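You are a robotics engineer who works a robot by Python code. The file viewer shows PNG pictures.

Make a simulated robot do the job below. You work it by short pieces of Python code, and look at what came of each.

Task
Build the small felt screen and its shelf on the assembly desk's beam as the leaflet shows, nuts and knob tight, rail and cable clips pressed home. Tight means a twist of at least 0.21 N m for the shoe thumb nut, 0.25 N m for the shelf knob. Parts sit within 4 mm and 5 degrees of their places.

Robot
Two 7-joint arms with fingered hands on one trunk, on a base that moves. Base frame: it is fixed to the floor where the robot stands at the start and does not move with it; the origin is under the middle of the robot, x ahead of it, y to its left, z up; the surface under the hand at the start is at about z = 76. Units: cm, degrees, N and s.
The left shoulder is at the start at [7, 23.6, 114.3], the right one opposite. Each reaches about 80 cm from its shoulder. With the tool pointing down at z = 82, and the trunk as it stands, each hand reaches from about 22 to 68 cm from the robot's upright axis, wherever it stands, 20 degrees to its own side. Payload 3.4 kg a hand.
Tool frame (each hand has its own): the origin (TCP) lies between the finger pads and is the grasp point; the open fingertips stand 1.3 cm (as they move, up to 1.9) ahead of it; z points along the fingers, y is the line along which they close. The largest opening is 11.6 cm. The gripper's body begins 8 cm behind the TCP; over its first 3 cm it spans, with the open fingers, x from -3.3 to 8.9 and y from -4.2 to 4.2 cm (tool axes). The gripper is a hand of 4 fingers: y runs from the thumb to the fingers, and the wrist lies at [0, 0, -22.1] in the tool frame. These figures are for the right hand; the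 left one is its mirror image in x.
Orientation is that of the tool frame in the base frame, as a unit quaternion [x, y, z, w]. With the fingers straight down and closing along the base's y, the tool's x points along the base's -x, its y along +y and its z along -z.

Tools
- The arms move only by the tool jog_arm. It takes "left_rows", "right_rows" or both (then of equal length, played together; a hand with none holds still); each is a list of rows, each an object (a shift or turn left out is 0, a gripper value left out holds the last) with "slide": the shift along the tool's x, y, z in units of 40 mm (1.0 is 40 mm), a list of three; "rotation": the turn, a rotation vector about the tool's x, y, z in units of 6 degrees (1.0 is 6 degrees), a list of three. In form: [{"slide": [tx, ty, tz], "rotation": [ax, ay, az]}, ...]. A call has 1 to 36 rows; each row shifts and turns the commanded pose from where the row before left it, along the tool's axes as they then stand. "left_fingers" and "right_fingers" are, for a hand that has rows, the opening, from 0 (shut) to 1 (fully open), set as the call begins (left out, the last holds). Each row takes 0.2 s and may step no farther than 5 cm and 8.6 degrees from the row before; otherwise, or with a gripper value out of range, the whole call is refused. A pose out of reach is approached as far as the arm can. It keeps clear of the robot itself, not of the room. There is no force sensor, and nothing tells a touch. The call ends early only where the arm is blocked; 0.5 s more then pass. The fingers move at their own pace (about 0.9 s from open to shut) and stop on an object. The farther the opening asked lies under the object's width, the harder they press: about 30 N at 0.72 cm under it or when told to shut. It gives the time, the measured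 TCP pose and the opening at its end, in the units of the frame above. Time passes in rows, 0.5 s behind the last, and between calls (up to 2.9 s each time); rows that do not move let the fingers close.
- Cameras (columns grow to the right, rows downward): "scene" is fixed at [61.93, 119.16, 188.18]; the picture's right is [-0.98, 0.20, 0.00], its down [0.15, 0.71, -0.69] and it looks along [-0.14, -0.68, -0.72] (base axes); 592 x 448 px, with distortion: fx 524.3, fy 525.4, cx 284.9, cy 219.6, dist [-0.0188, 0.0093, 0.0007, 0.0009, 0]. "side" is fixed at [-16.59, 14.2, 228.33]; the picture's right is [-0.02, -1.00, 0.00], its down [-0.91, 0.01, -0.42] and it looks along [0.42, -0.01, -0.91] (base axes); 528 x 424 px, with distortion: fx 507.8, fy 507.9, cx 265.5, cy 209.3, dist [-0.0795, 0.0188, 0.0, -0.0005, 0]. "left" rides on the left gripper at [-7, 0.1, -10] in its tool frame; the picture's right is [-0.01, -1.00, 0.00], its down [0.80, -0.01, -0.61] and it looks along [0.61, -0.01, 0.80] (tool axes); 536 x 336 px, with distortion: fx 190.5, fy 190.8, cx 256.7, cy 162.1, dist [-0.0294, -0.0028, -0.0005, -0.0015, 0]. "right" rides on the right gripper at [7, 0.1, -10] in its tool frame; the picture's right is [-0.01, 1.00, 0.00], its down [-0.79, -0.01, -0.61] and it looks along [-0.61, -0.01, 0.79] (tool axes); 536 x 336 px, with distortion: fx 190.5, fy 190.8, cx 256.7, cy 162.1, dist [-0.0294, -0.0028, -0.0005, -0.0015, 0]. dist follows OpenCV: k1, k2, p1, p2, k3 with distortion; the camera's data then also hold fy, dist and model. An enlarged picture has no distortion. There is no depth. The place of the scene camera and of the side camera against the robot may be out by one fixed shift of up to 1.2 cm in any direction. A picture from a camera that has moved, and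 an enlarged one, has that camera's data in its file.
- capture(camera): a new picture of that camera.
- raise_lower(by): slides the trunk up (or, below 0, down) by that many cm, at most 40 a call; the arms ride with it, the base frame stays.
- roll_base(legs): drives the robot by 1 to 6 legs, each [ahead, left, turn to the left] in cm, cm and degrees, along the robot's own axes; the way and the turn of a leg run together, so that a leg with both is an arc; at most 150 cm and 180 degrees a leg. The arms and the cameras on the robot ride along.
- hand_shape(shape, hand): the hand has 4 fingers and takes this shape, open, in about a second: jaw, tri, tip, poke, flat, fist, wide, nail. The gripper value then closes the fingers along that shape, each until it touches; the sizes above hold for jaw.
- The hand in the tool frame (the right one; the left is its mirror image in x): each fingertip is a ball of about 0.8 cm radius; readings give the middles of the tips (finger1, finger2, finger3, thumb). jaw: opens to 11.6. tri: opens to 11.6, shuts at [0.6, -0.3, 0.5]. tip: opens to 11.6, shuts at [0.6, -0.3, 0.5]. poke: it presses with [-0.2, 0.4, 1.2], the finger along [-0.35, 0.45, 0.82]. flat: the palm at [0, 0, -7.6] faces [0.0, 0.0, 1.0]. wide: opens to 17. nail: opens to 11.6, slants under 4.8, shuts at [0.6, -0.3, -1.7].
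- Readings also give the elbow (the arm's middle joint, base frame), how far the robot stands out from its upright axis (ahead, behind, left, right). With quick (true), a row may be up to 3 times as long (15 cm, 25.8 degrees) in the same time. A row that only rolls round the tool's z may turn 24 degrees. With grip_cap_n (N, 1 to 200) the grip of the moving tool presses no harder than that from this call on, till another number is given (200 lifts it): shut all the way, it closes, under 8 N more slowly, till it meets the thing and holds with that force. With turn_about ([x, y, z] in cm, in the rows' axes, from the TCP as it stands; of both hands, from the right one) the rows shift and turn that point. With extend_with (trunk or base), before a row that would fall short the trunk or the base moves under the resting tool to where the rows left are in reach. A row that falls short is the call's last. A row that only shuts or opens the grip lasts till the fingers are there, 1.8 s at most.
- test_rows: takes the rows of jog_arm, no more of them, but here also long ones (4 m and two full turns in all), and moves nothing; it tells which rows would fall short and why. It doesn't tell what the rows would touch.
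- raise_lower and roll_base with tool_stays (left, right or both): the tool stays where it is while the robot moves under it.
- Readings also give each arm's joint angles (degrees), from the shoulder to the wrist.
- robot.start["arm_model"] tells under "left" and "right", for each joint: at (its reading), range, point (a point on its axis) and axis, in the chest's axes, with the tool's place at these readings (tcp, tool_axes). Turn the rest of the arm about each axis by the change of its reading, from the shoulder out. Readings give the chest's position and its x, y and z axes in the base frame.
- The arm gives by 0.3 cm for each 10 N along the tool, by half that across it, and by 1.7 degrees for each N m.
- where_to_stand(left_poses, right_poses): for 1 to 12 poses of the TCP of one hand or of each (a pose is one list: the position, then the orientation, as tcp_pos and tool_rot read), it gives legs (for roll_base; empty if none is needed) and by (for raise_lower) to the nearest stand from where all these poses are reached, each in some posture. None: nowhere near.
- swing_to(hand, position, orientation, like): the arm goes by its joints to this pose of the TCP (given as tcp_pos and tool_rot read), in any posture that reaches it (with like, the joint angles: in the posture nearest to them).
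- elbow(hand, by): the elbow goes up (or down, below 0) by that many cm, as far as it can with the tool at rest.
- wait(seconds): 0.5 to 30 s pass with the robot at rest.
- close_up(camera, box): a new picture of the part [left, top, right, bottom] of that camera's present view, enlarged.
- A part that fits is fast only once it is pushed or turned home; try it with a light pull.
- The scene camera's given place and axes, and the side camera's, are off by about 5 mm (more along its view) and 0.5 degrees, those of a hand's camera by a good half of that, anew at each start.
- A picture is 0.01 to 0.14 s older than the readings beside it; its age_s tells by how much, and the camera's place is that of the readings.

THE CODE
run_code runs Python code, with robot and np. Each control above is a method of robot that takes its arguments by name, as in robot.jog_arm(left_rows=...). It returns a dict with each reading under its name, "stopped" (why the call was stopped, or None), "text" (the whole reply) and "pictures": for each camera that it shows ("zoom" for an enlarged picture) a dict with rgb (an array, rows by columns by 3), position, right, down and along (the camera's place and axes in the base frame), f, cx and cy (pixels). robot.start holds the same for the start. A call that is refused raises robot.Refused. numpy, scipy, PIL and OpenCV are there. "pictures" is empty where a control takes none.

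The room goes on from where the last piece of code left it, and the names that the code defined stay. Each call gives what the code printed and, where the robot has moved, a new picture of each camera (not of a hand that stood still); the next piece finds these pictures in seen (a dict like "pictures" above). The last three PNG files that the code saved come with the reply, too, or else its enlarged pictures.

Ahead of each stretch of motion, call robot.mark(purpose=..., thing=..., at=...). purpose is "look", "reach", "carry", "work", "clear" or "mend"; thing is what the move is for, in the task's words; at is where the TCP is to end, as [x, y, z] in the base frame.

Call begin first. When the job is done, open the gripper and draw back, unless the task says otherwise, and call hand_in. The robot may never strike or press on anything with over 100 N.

Request:
begin()

```text
The code runs in /workdir/runs/start0.
time_s: 0.0
left_tcp_pos: [41.23, -1.64, 119.45]
left_tool_rot: [0.0, 1.0, 0.001, -0.001]
left_width: 11.61
left_shape: jaw
left_fingertips: [[-1.88, 6.59, 0.55], [1.87, 6.6, 0.47], [1.92, -6.6, 0.44], [-1.81, -6.57, 0.54]]
left_joint angles: [117.6, 6.3, -73.9, 71.5, -67.8, 115.2, -15.8]
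left_elbow: [31.09, 24.02, 127.87]
right_tcp_pos: [30.58, -31.18, 116.21]
right_tool_rot: [-0.001, 1.0, 0.002, -0.001]
right_width: 11.59
right_shape: jaw
right_fingertips: [[1.92, 6.59, 0.52], [-1.89, 6.65, 0.56], [-1.9, -6.52, 0.51], [1.86, -6.58, 0.5]]
right_joint angles: [20.8, 133.3, 10.1, 118.8, -37.7, 95.8, 117.3]
right_elbow: [2.89, -43.12, 133.3]
trunk travel left (down, up): [-65.0, 29.0]
robot x, y, heading: [0.06, -0.18, -0.2]
stands out: [50.7, 26.3, 30.8, 51.0]
chest position: [0.25, -0.1, 114.32]
chest axes: [[1.0, 0.0, -0.002], [0.0, 1.0, 0.0012], [0.002, -0.0012, 1.0]]
at 0 s; pictures: scene, right, left, side
```

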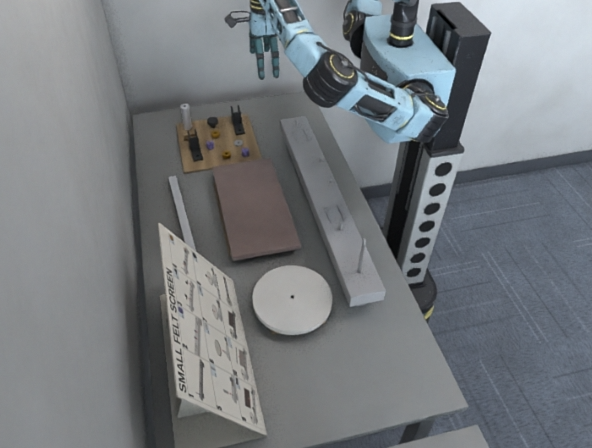

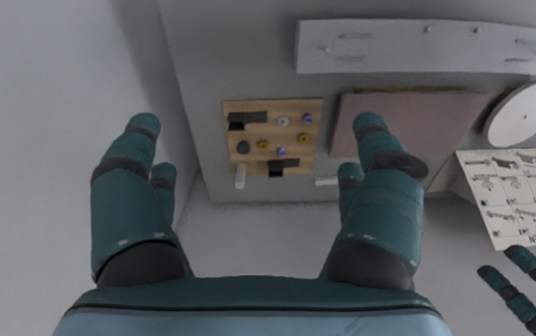

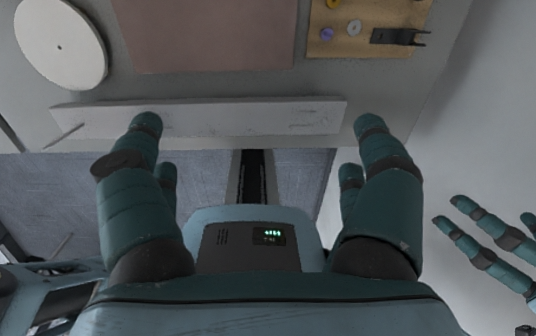

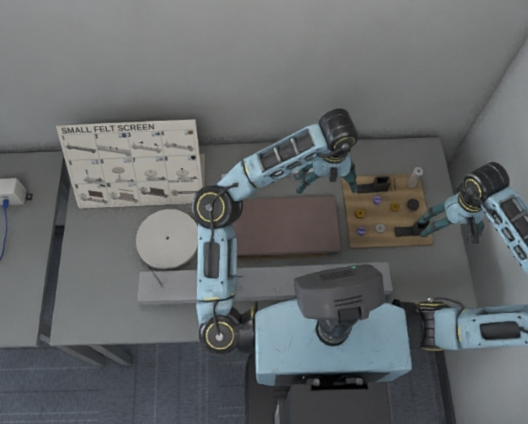

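```python
import numpy as np, cv2
from PIL import Image
print(robot.start.keys())
def sv(r,name,k='zoom'):
    Image.fromarray(r['pictures'][k]['rgb']).save(name)
r=robot.close_up(camera='side',box=[52,112,212,216]); print(r['text']); print(r['pictures']['zoom']['rgb'].shape); sv(r,'leaf.png')
r=robot.close_up(camera='side',box=[335,160,445,255]); sv(r,'tray.png')
r=robot.close_up(camera='scene',box=[165,95,275,180]); sv(r,'tray2.png')
print(robot.start['arm_model'])
```

```text
dict_keys(['stopped', 'text', 'time_s', 'left_tcp_pos', 'left_tool_rot', 'left_width', 'left_shape', 'left_fingertips', 'left_joint angles', 'left_elbow', 'right_tcp_pos', 'right_tool_rot', 'right_width', 'right_shape', 'right_fingertips', 'right_joint angles', 'right_elbow', 'trunk travel left (down, up)', 'robot x, y, heading', 'stands out', 'chest position', 'chest axes', 'pictures', 'arm_model'])
3.23 times; it has an f, cx and cy of its own
(425, 528, 3)
{'left': {'at': [117.62, 6.27, -73.88, 71.49, -67.75, 115.16, -15.79], 'range': [[-66.0, 170.0], [-23.0, 147.0], [-147.0, 147.0], [2.0, 144.0], [-164.0, 164.0], [-115.0, 115.0], [-172.0, 172.0]], 'point': [[6.78, 17.05, 0.0], [6.78, 23.74, -0.01], [14.0, 24.65, 3.79], [30.74, 24.01, 13.49], [35.54, 16.73, 18.62], [40.6, -1.24, 27.44], [40.61, -1.24, 21.94]], 'axis': [[0.0, -1.0, 0.0012], [-0.4653, 0.0011, 0.8852], [-0.8799, -0.1098, -0.4624], [0.4738, -0.2769, -0.8359], [-0.245, 0.8703, -0.4272], [0.9623, 0.2721, 0.0024], [-0.0029, 0.0015, 1.0]], 'slides': [False, False, False, False, False, False, False], 'tcp': [40.66, -1.27, 5.3], 'tool_axes': [[-1.0, 0.0001, -0.0029], [0.0001, 1.0, -0.0015], [0.0029, -0.0015, -1.0]]}, 'right': {'at': [20.77, 133.25, 10.13, 118.79, -37.72, 95.84, 117.3], 'range': [[-66.0, 170.0], [-23.0, 147.0], [-147.0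, 147.0], [2.0, 144.0], [-164.0, 164.0], [-115.0, 115.0], [-172.0, 172.0]], 'point': [[6.78, -16.78, 0.04], [6.78, -23.47, 0.05], [4.77, -29.44, 5.31], [2.6, -43.03, 18.93], [11.78, -40.25, 22.2], [30.01, -30.83, 24.33], [30.03, -30.84, 18.83]], 'axis': [[0.0, -1.0, 0.0012], [-0.9343, -0.0004, -0.3565], [-0.2443, -0.7276, 0.641], [-0.4199, 0.6752, 0.6064], [0.8837, 0.4565, 0.1035], [-0.4587, 0.8886, -0.0026], [0.0029, -0.0015, -1.0]], 'slides': [False, False, False, False, False, False, False], 'tcp': [30.08, -30.86, 2.19], 'tool_axes': [[-1.0, 0.0, -0.0029], [0.0, 1.0, -0.0015], [0.0029, -0.0015, -1.0]]}}
at 0 s; pictures: leaf.png, tray.png, tray2.png
```

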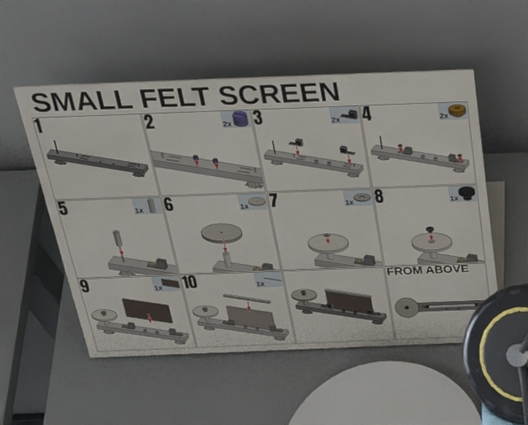

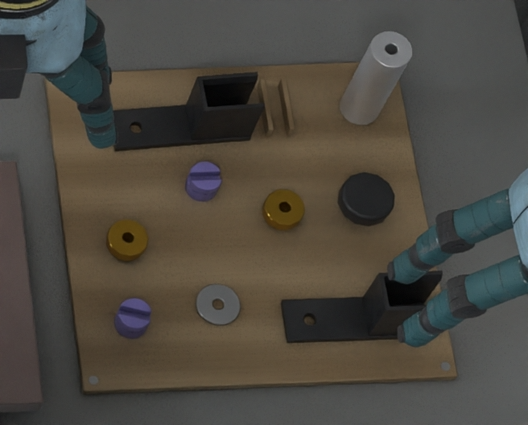

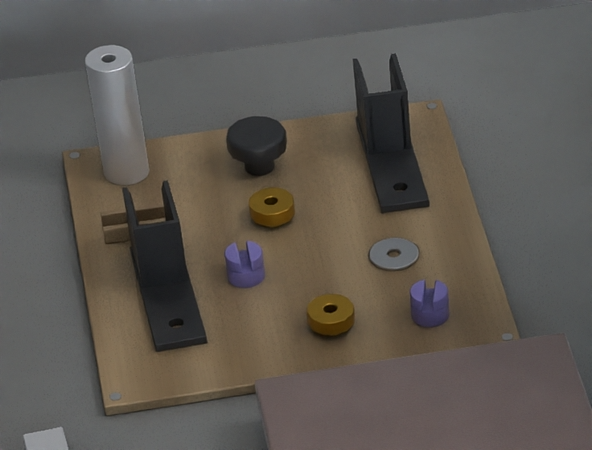

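```python
def cu(cam,box,name=None,scale=1):
    r=robot.close_up(camera=cam,box=[float(b) for b in box]); p=r['pictures']['zoom']
    if name:
        im=Image.fromarray(p['rgb'])
        if scale!=1: im=im.resize((int(im.width*scale),int(im.height*scale)),Image.LANCZOS)
        im.save(name)
    return p
cu('side',[58,128,132,188],'a.png',2)
cu('side',[122,124,202,188],'b.png',2)
cu('side',[66,162,146,214],'c.png',2)
```

```text
at 0 s; pictures: a.png, b.png, c.png
```

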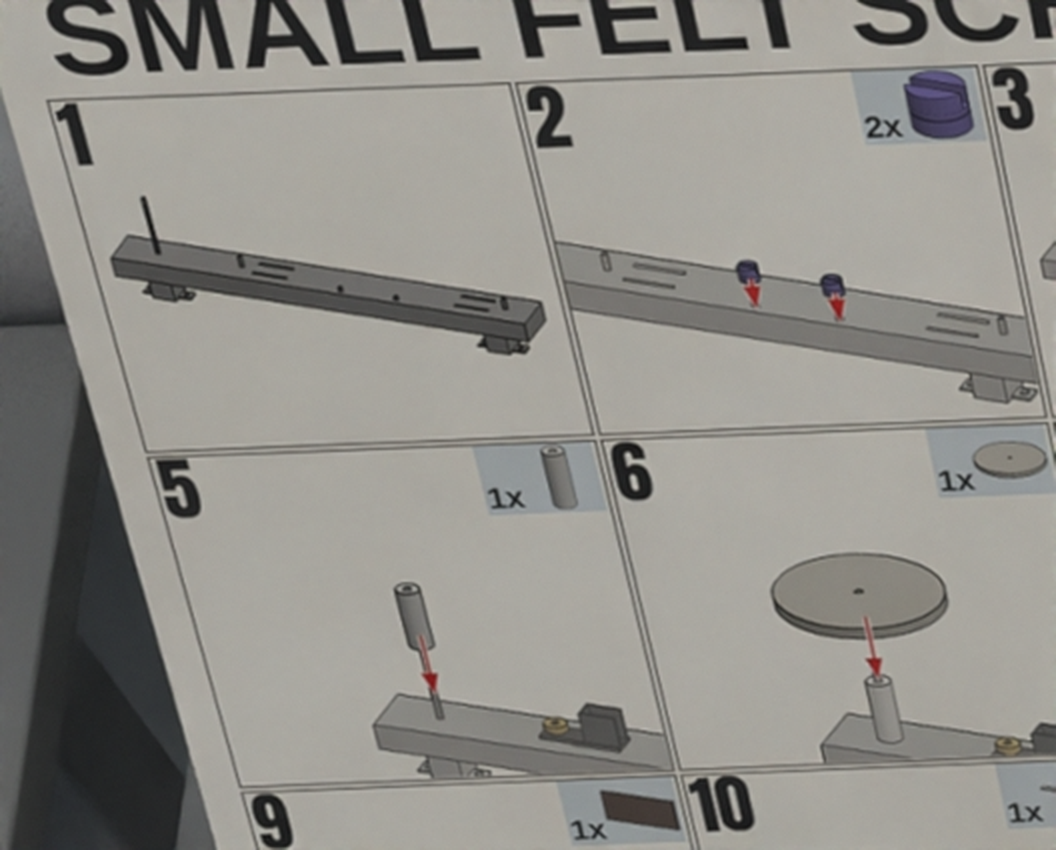

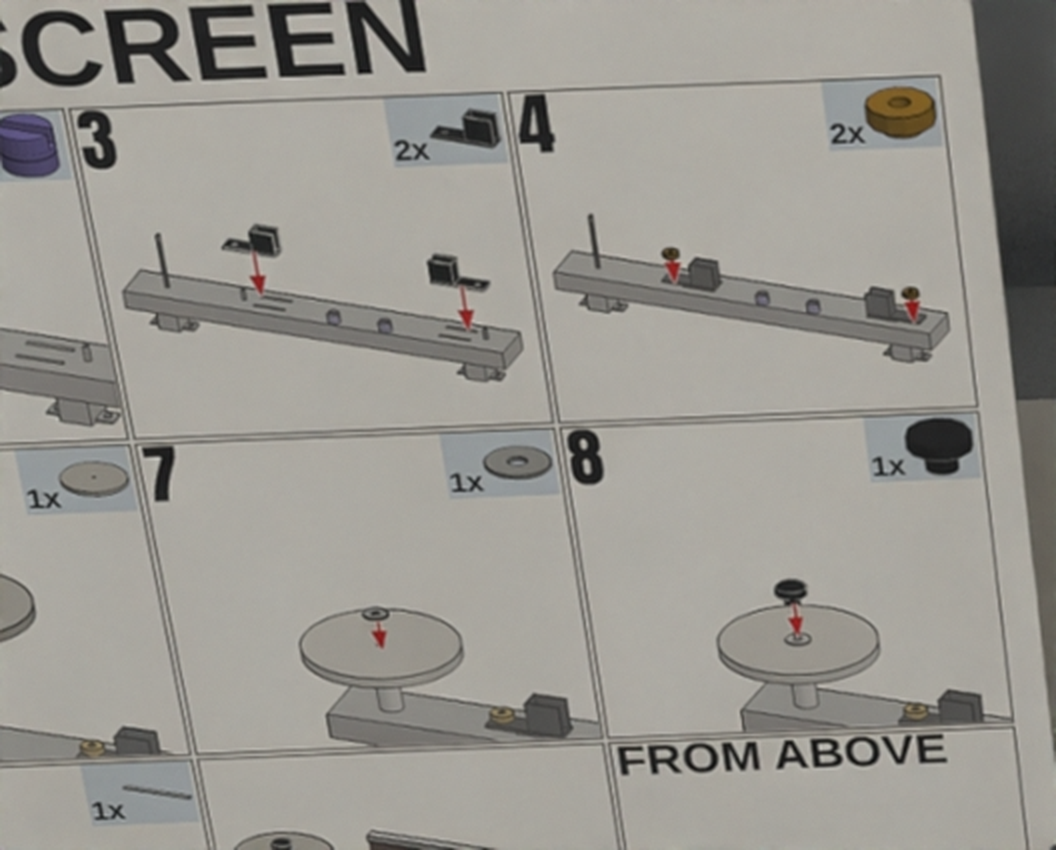

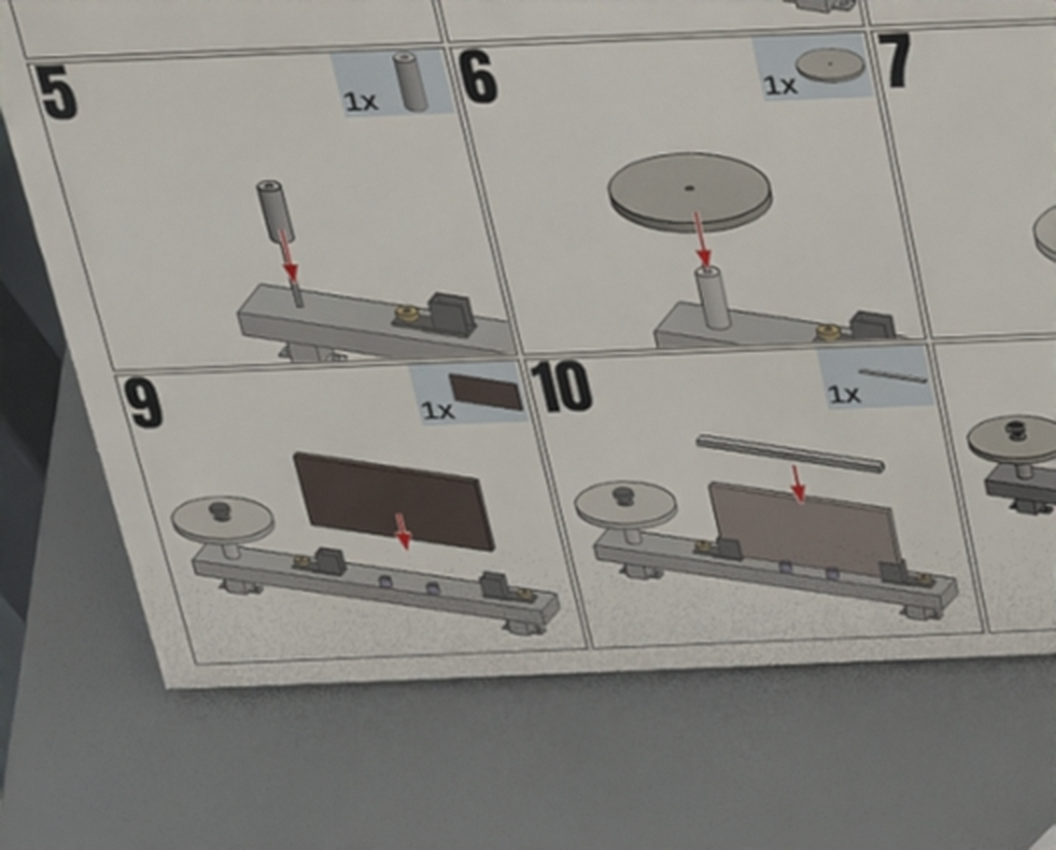

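```python
cu('side',[128,160,208,214],'a.png',2)
cu('scene',[270,108,370,208],'b.png',2)
cu('scene',[300,190,400,310],'c.png',2)
```

```text
at 0 s; pictures: a.png, b.png, c.png
```

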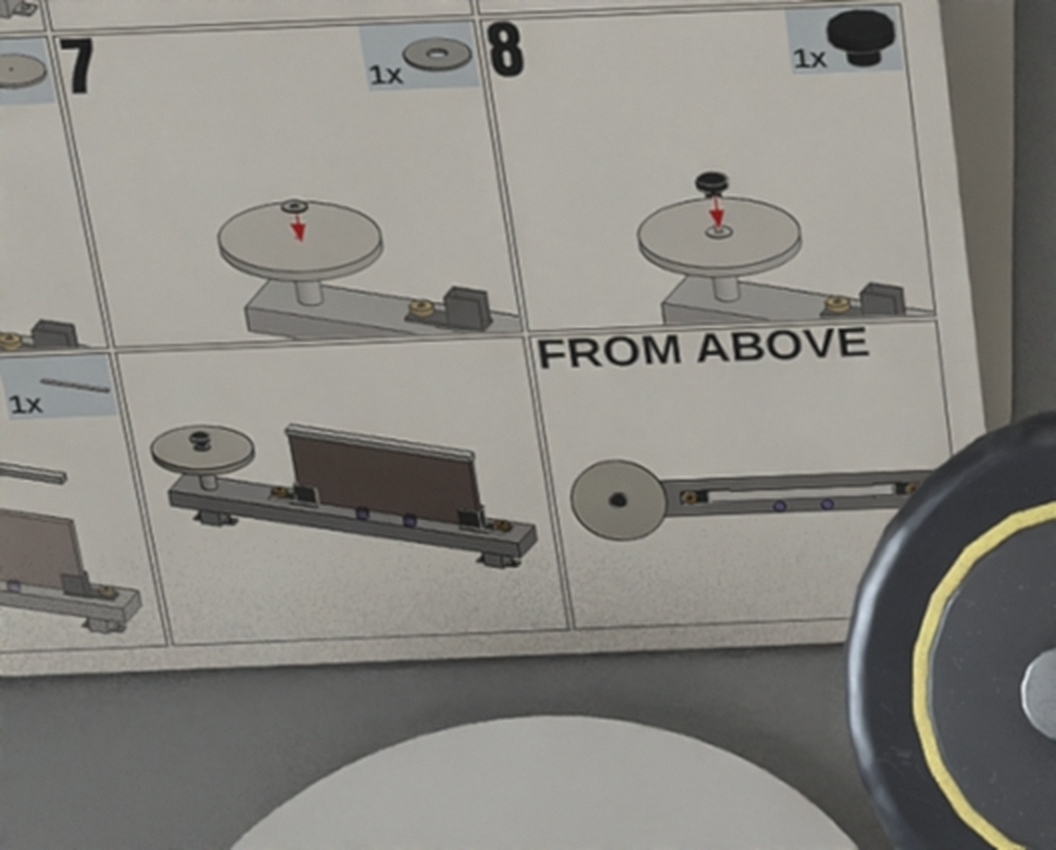

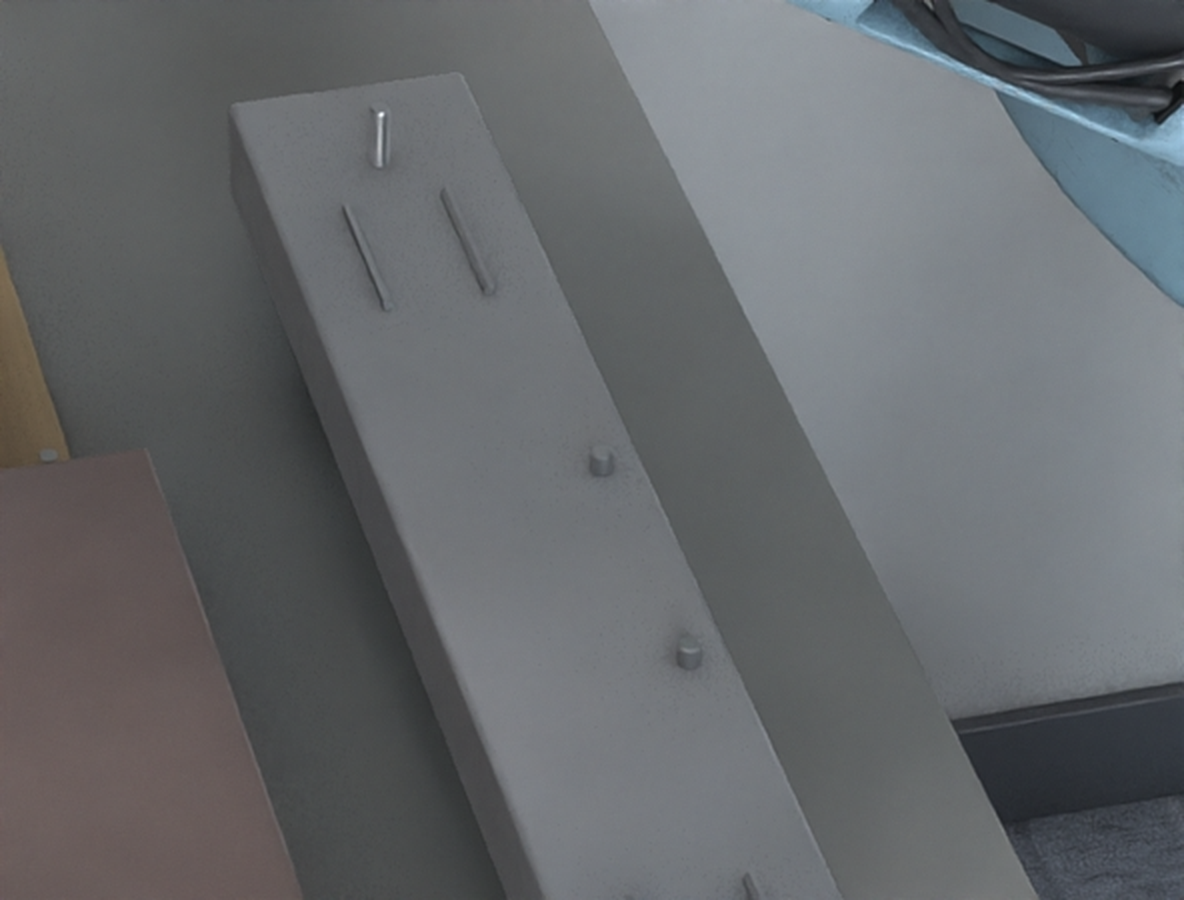

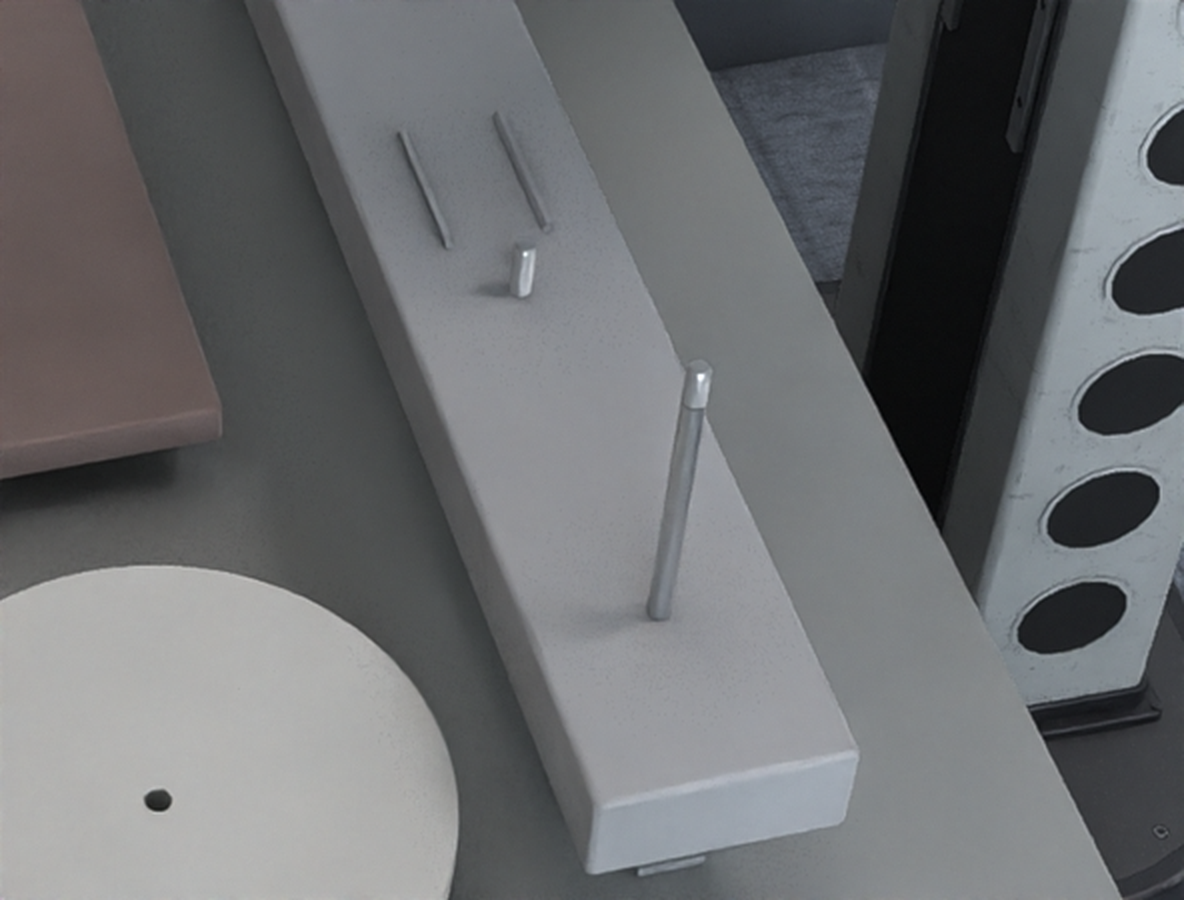

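```python
cu('scene',[150,165,230,265],'a.png',2)
cu('scene',[205,225,345,345],'b.png',2)
cu('right',[210,85,350,200],'c.png',2)
for k,v in robot.start['pictures'].items():
    print(k,{a:b for a,b in v.items() if a!='rgb'})
```

```text
scene {'position': array([ 61.93, 119.16, 188.18]), 'right': array([-0.979 ,  0.2037,  0.    ]), 'down': array([ 0.1468,  0.7054, -0.6934]), 'along': array([-0.1412, -0.6789, -0.7206]), 'f': 524.3, 'cx': 284.9, 'cy': 219.6, 'fy': 525.4, 'dist': array([-0.0188,  0.0093,  0.0007,  0.0009,  0.    ]), 'model': 'radial', 'age_s': 0.115}
right {'position': array([ 23.44, -31.03, 126.44]), 'right': array([9.4e-03, 1.0e+00, 3.0e-04]), 'down': array([ 0.7964, -0.0076,  0.6048]), 'along': array([ 0.6048, -0.0054, -0.7964]), 'f': 190.5, 'cx': 256.7, 'cy': 162.1, 'fy': 190.8, 'dist': array([-0.0294, -0.0028, -0.0005, -0.0015,  0.    ]), 'model': 'radial', 'age_s': 0.102}
left {'position': array([ 47.95,  -1.47, 129.58]), 'right': array([ 0.011, -1.   , -0.001]), 'down': array([-0.7945, -0.0094,  0.6072]), 'along': array([-0.6072, -0.006 , -0.7945]), 'f': 190.5, 'cx': 256.7, 'cy': 162.1, 'fy': 190.8, 'dist': array([-0.0294, -0.0028, -0.0005, -0.0015,  0.    ]), 'model': 'radial', 'age_s': 0.122}
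side {'position': array([-16.59,  14.2 , 228.33]), 'right': array([-0.0161, -0.9999,  0.    ]), 'down': array([-0.9053,  0.0145, -0.4245]), 'along': array([ 0.4244, -0.0068, -0.9054]), 'f': 507.8, 'cx': 265.5, 'cy': 209.3, 'fy': 507.9, 'dist': array([-0.0795,  0.0188,  0.    , -0.0005,  0.    ]), 'model': 'radial', 'age_s': 0.114}
at 0 s; pictures: a.png, b.png, c.png
```

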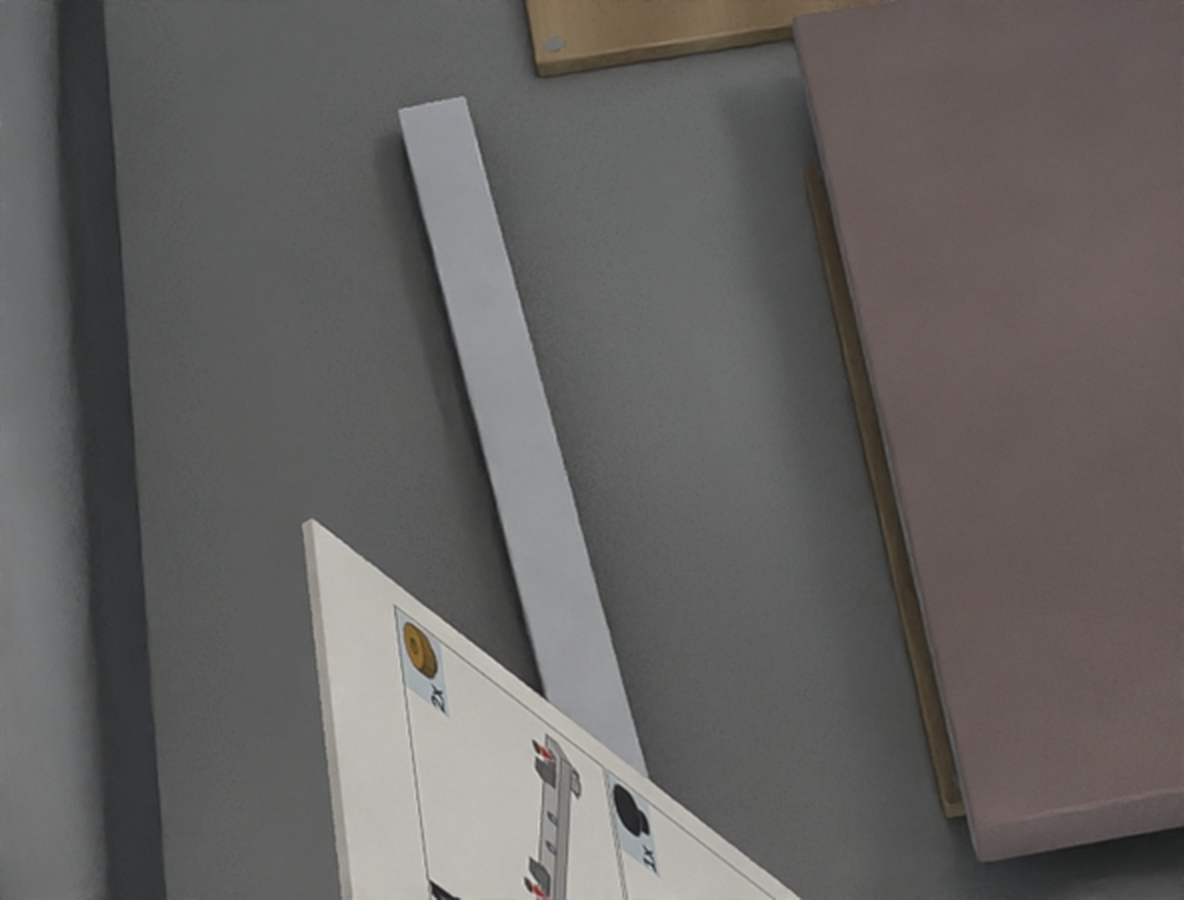

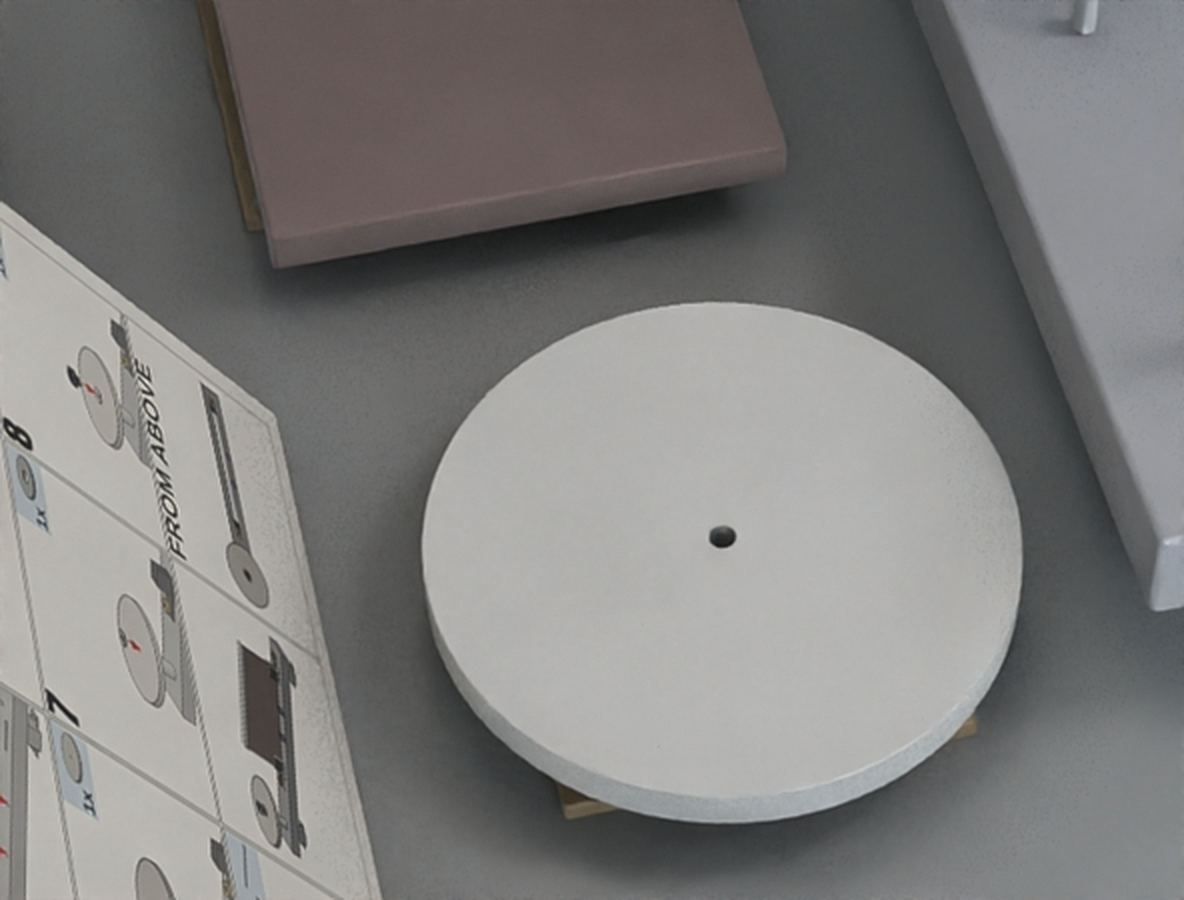

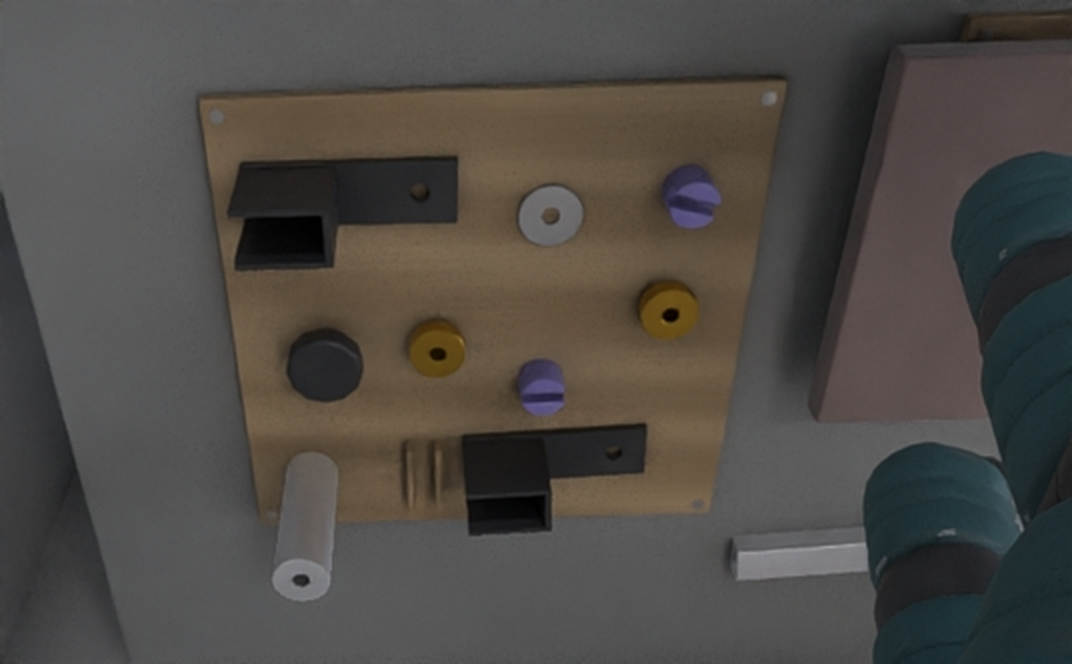

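```python
from scipy.spatial.transform import Rotation as Rot
from scipy.optimize import least_squares
np.set_printoptions(precision=2,suppress=True,linewidth=160)
PICS={}
STATE=dict(robot.start)
def cu(cam,box,name=None,scale=2):
    r=robot.close_up(camera=cam,box=[float(b) for b in box]); p=dict(r['pictures']['zoom']); p['cam']=cam; p['scale']=scale
    if cam in('left','right'):
        p['tcp']=np.array(STATE[cam+'_tcp_pos']); p['rot']=np.array(STATE[cam+'_tool_rot'])
    if name:
        im=Image.fromarray(p['rgb'])
        if scale!=1: im=im.resize((int(im.width*scale),int(im.height*scale)),Image.BICUBIC)
        im.save(name+'.png'); PICS[name]=p
    return p
p=cu('right',[290,5,390,80],'r0_beamR'); print({a:b for a,b in p.items() if a!='rgb'})
p=cu('right',[400,5,536,90],'r0_beamM')
p=cu('left',[250,85,360,150],'l0_beamR')
```

```text
{'position': array([ 23.44, -31.03, 126.44]), 'right': array([0.01, 1.  , 0.  ]), 'down': array([ 0.8 , -0.01,  0.6 ]), 'along': array([ 0.6 , -0.01, -0.8 ]), 'f': 777.4, 'cx': -85.5, 'cy': 668.4, 'age_s': 0.102, 'cam': 'right', 'scale': 2, 'tcp': array([ 30.58, -31.18, 116.21]), 'rot': array([-0.,  1.,  0., -0.])}
at 0 s; pictures: r0_beamR.png, r0_beamM.png, l0_beamR.png
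```

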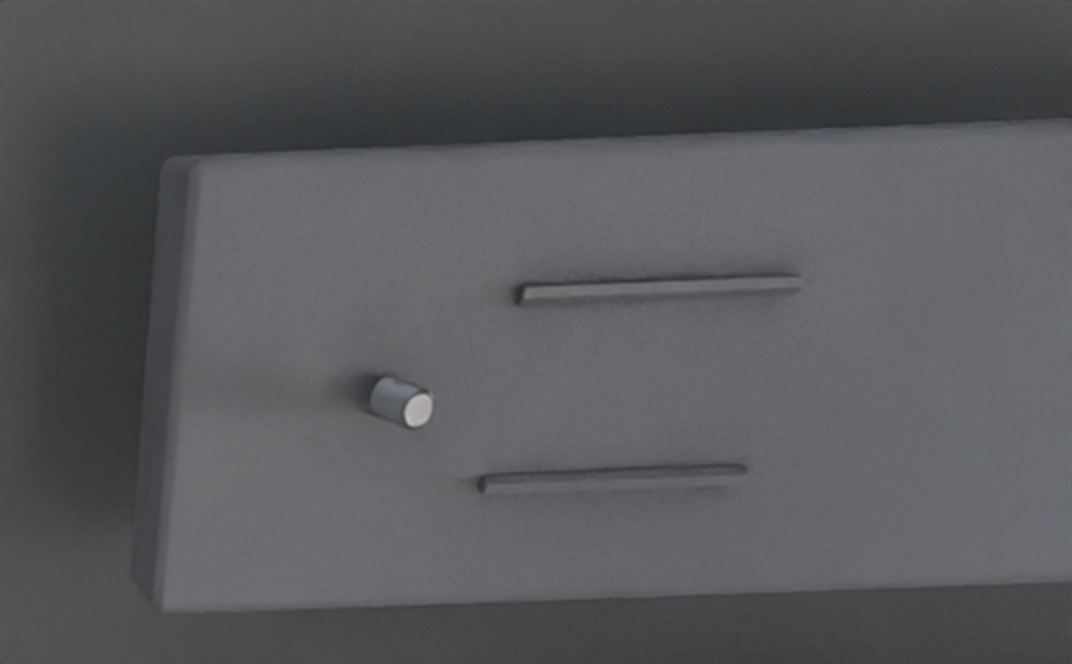

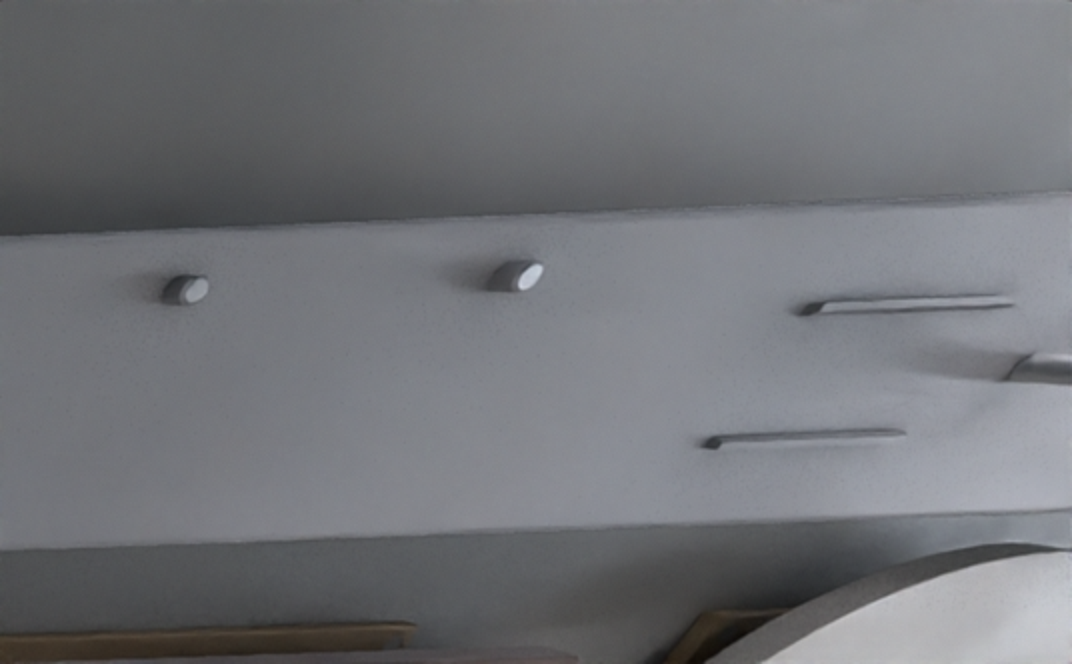

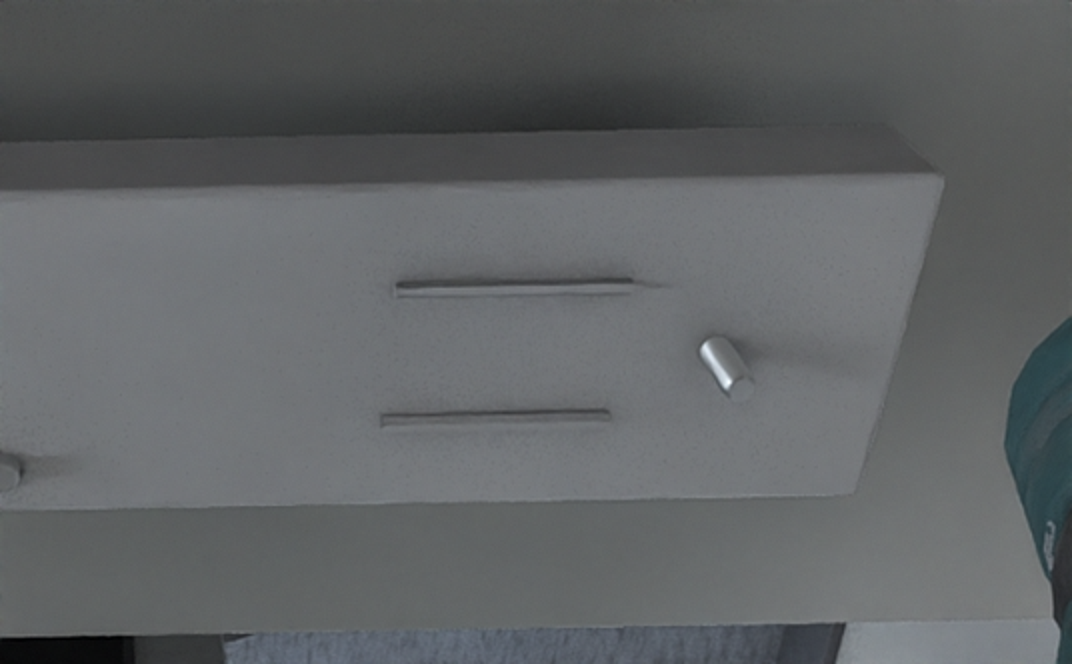

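```python
p=cu('left',[160,85,270,150],'l0_beamM')
p=cu('left',[35,85,145,160],'l0_beamL')
p=cu('left',[295,0,440,75],'l0_tray')
```

```text
at 0 s; pictures: l0_beamM.png, l0_beamL.png, l0_tray.png
```

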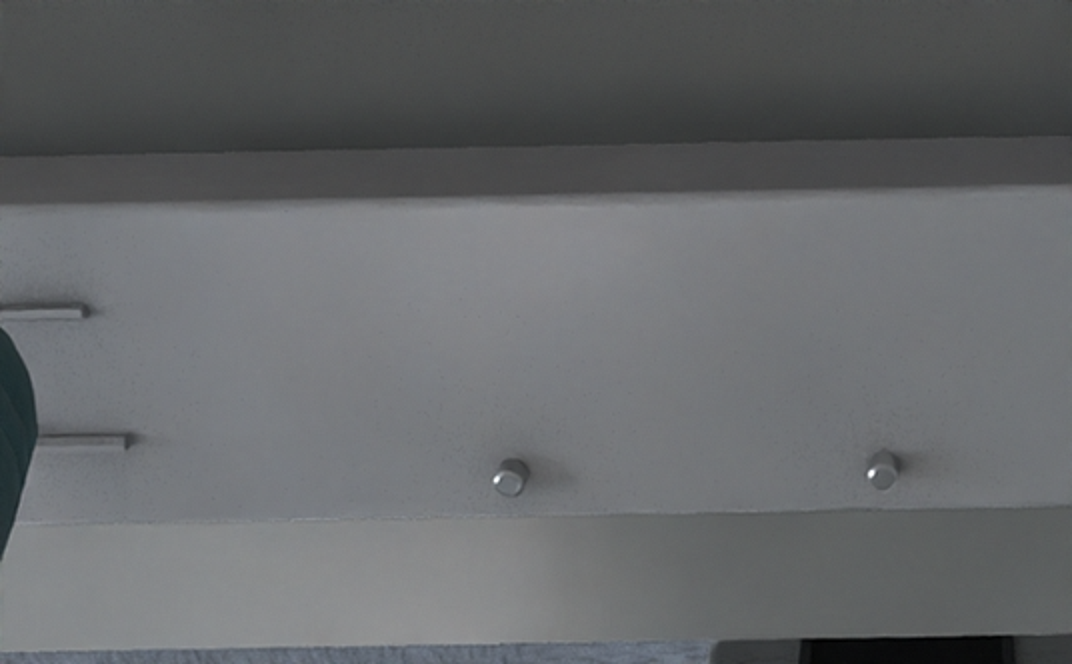

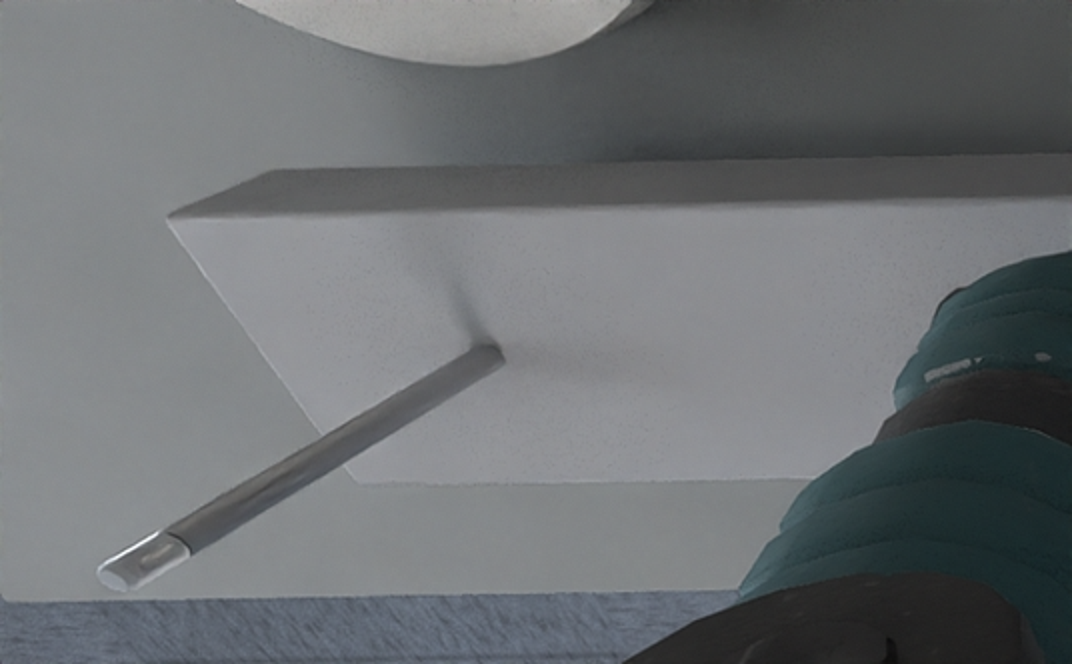

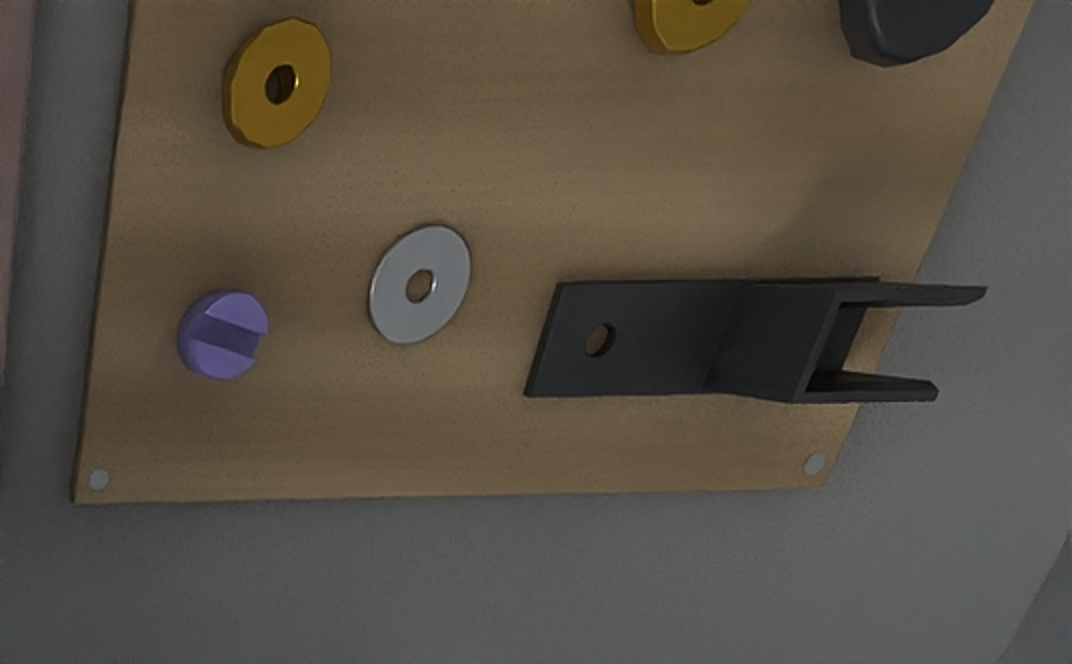

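```python
p=cu('right',[210,90,335,195],'r0_tray')
p=cu('side',[335,160,445,255],'s0_tray')
p=cu('scene',[170,98,268,176],'c0_tray')
```

```text
at 0 s; pictures: r0_tray.png, s0_tray.png, c0_tray.png
```

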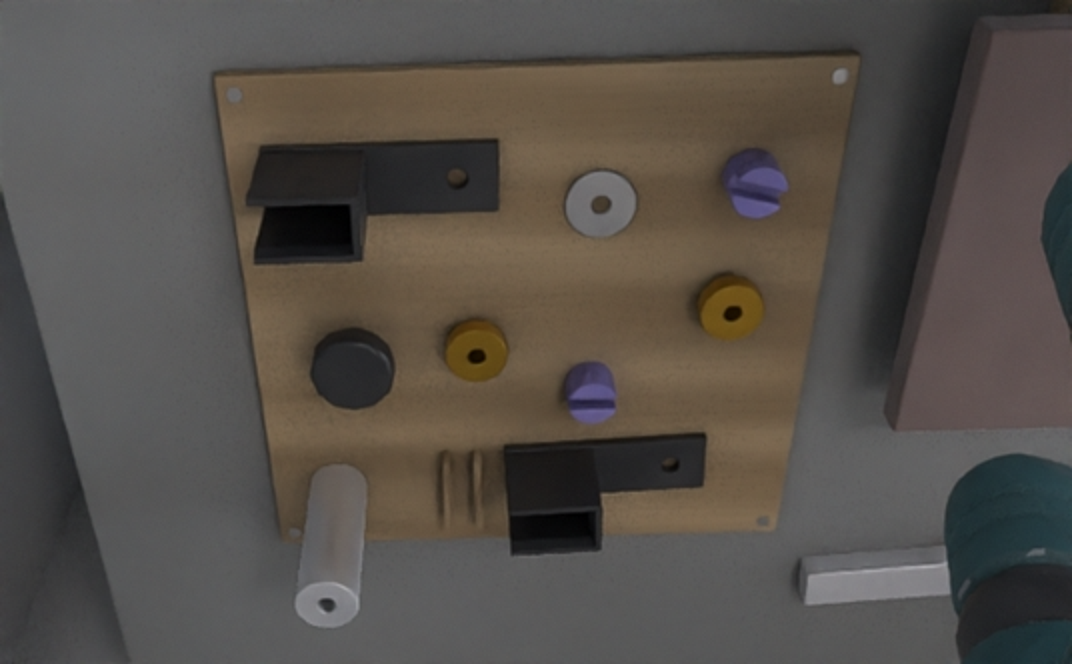

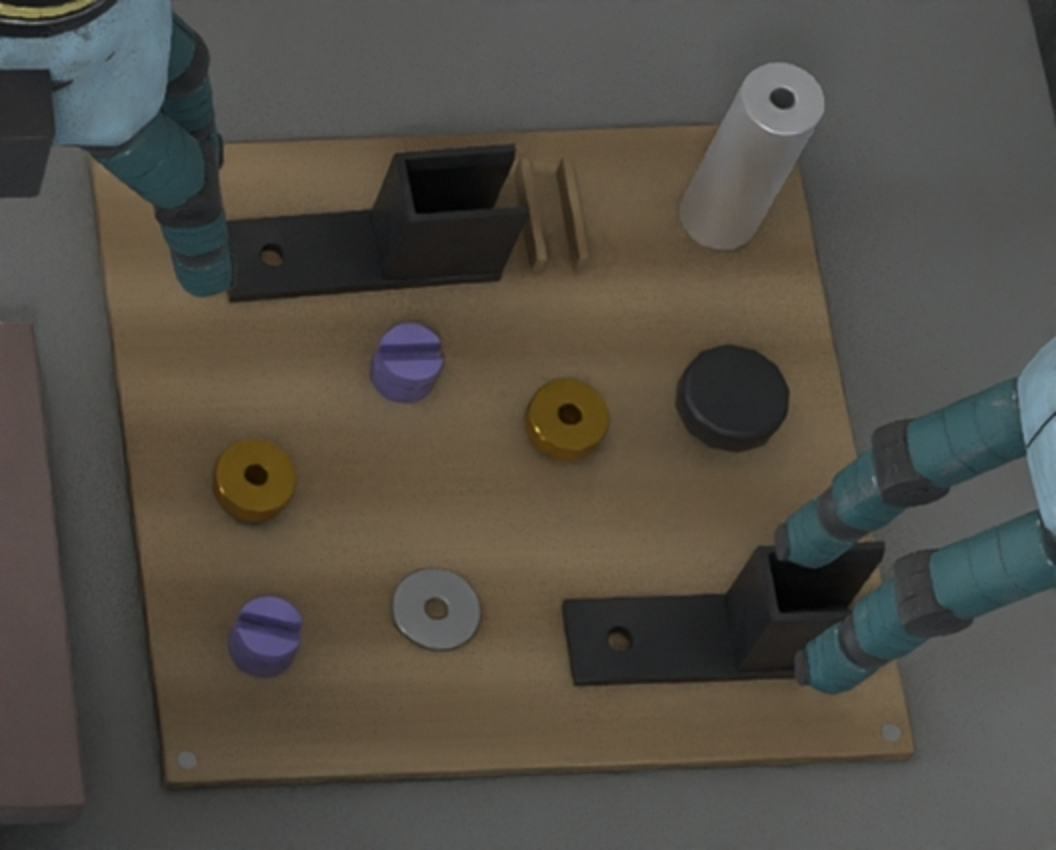

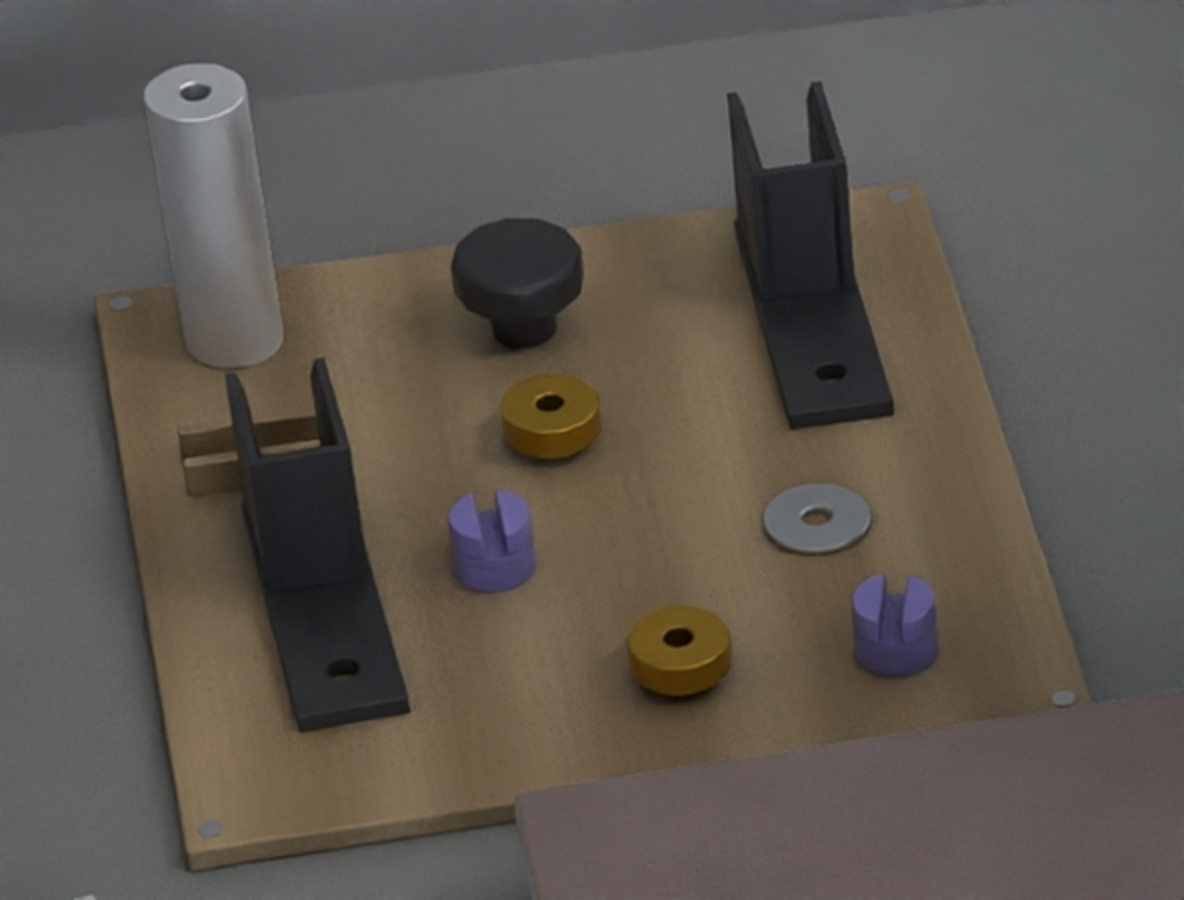

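```python
p=cu('scene',[270,108,370,208],'c0_beamR')
p=cu('scene',[300,190,400,310],'c0_beamL')
p=cu('side',[125,200,255,310],'s0_beamL')
```

```text
at 0 s; pictures: c0_beamR.png, c0_beamL.png, s0_beamL.png
```

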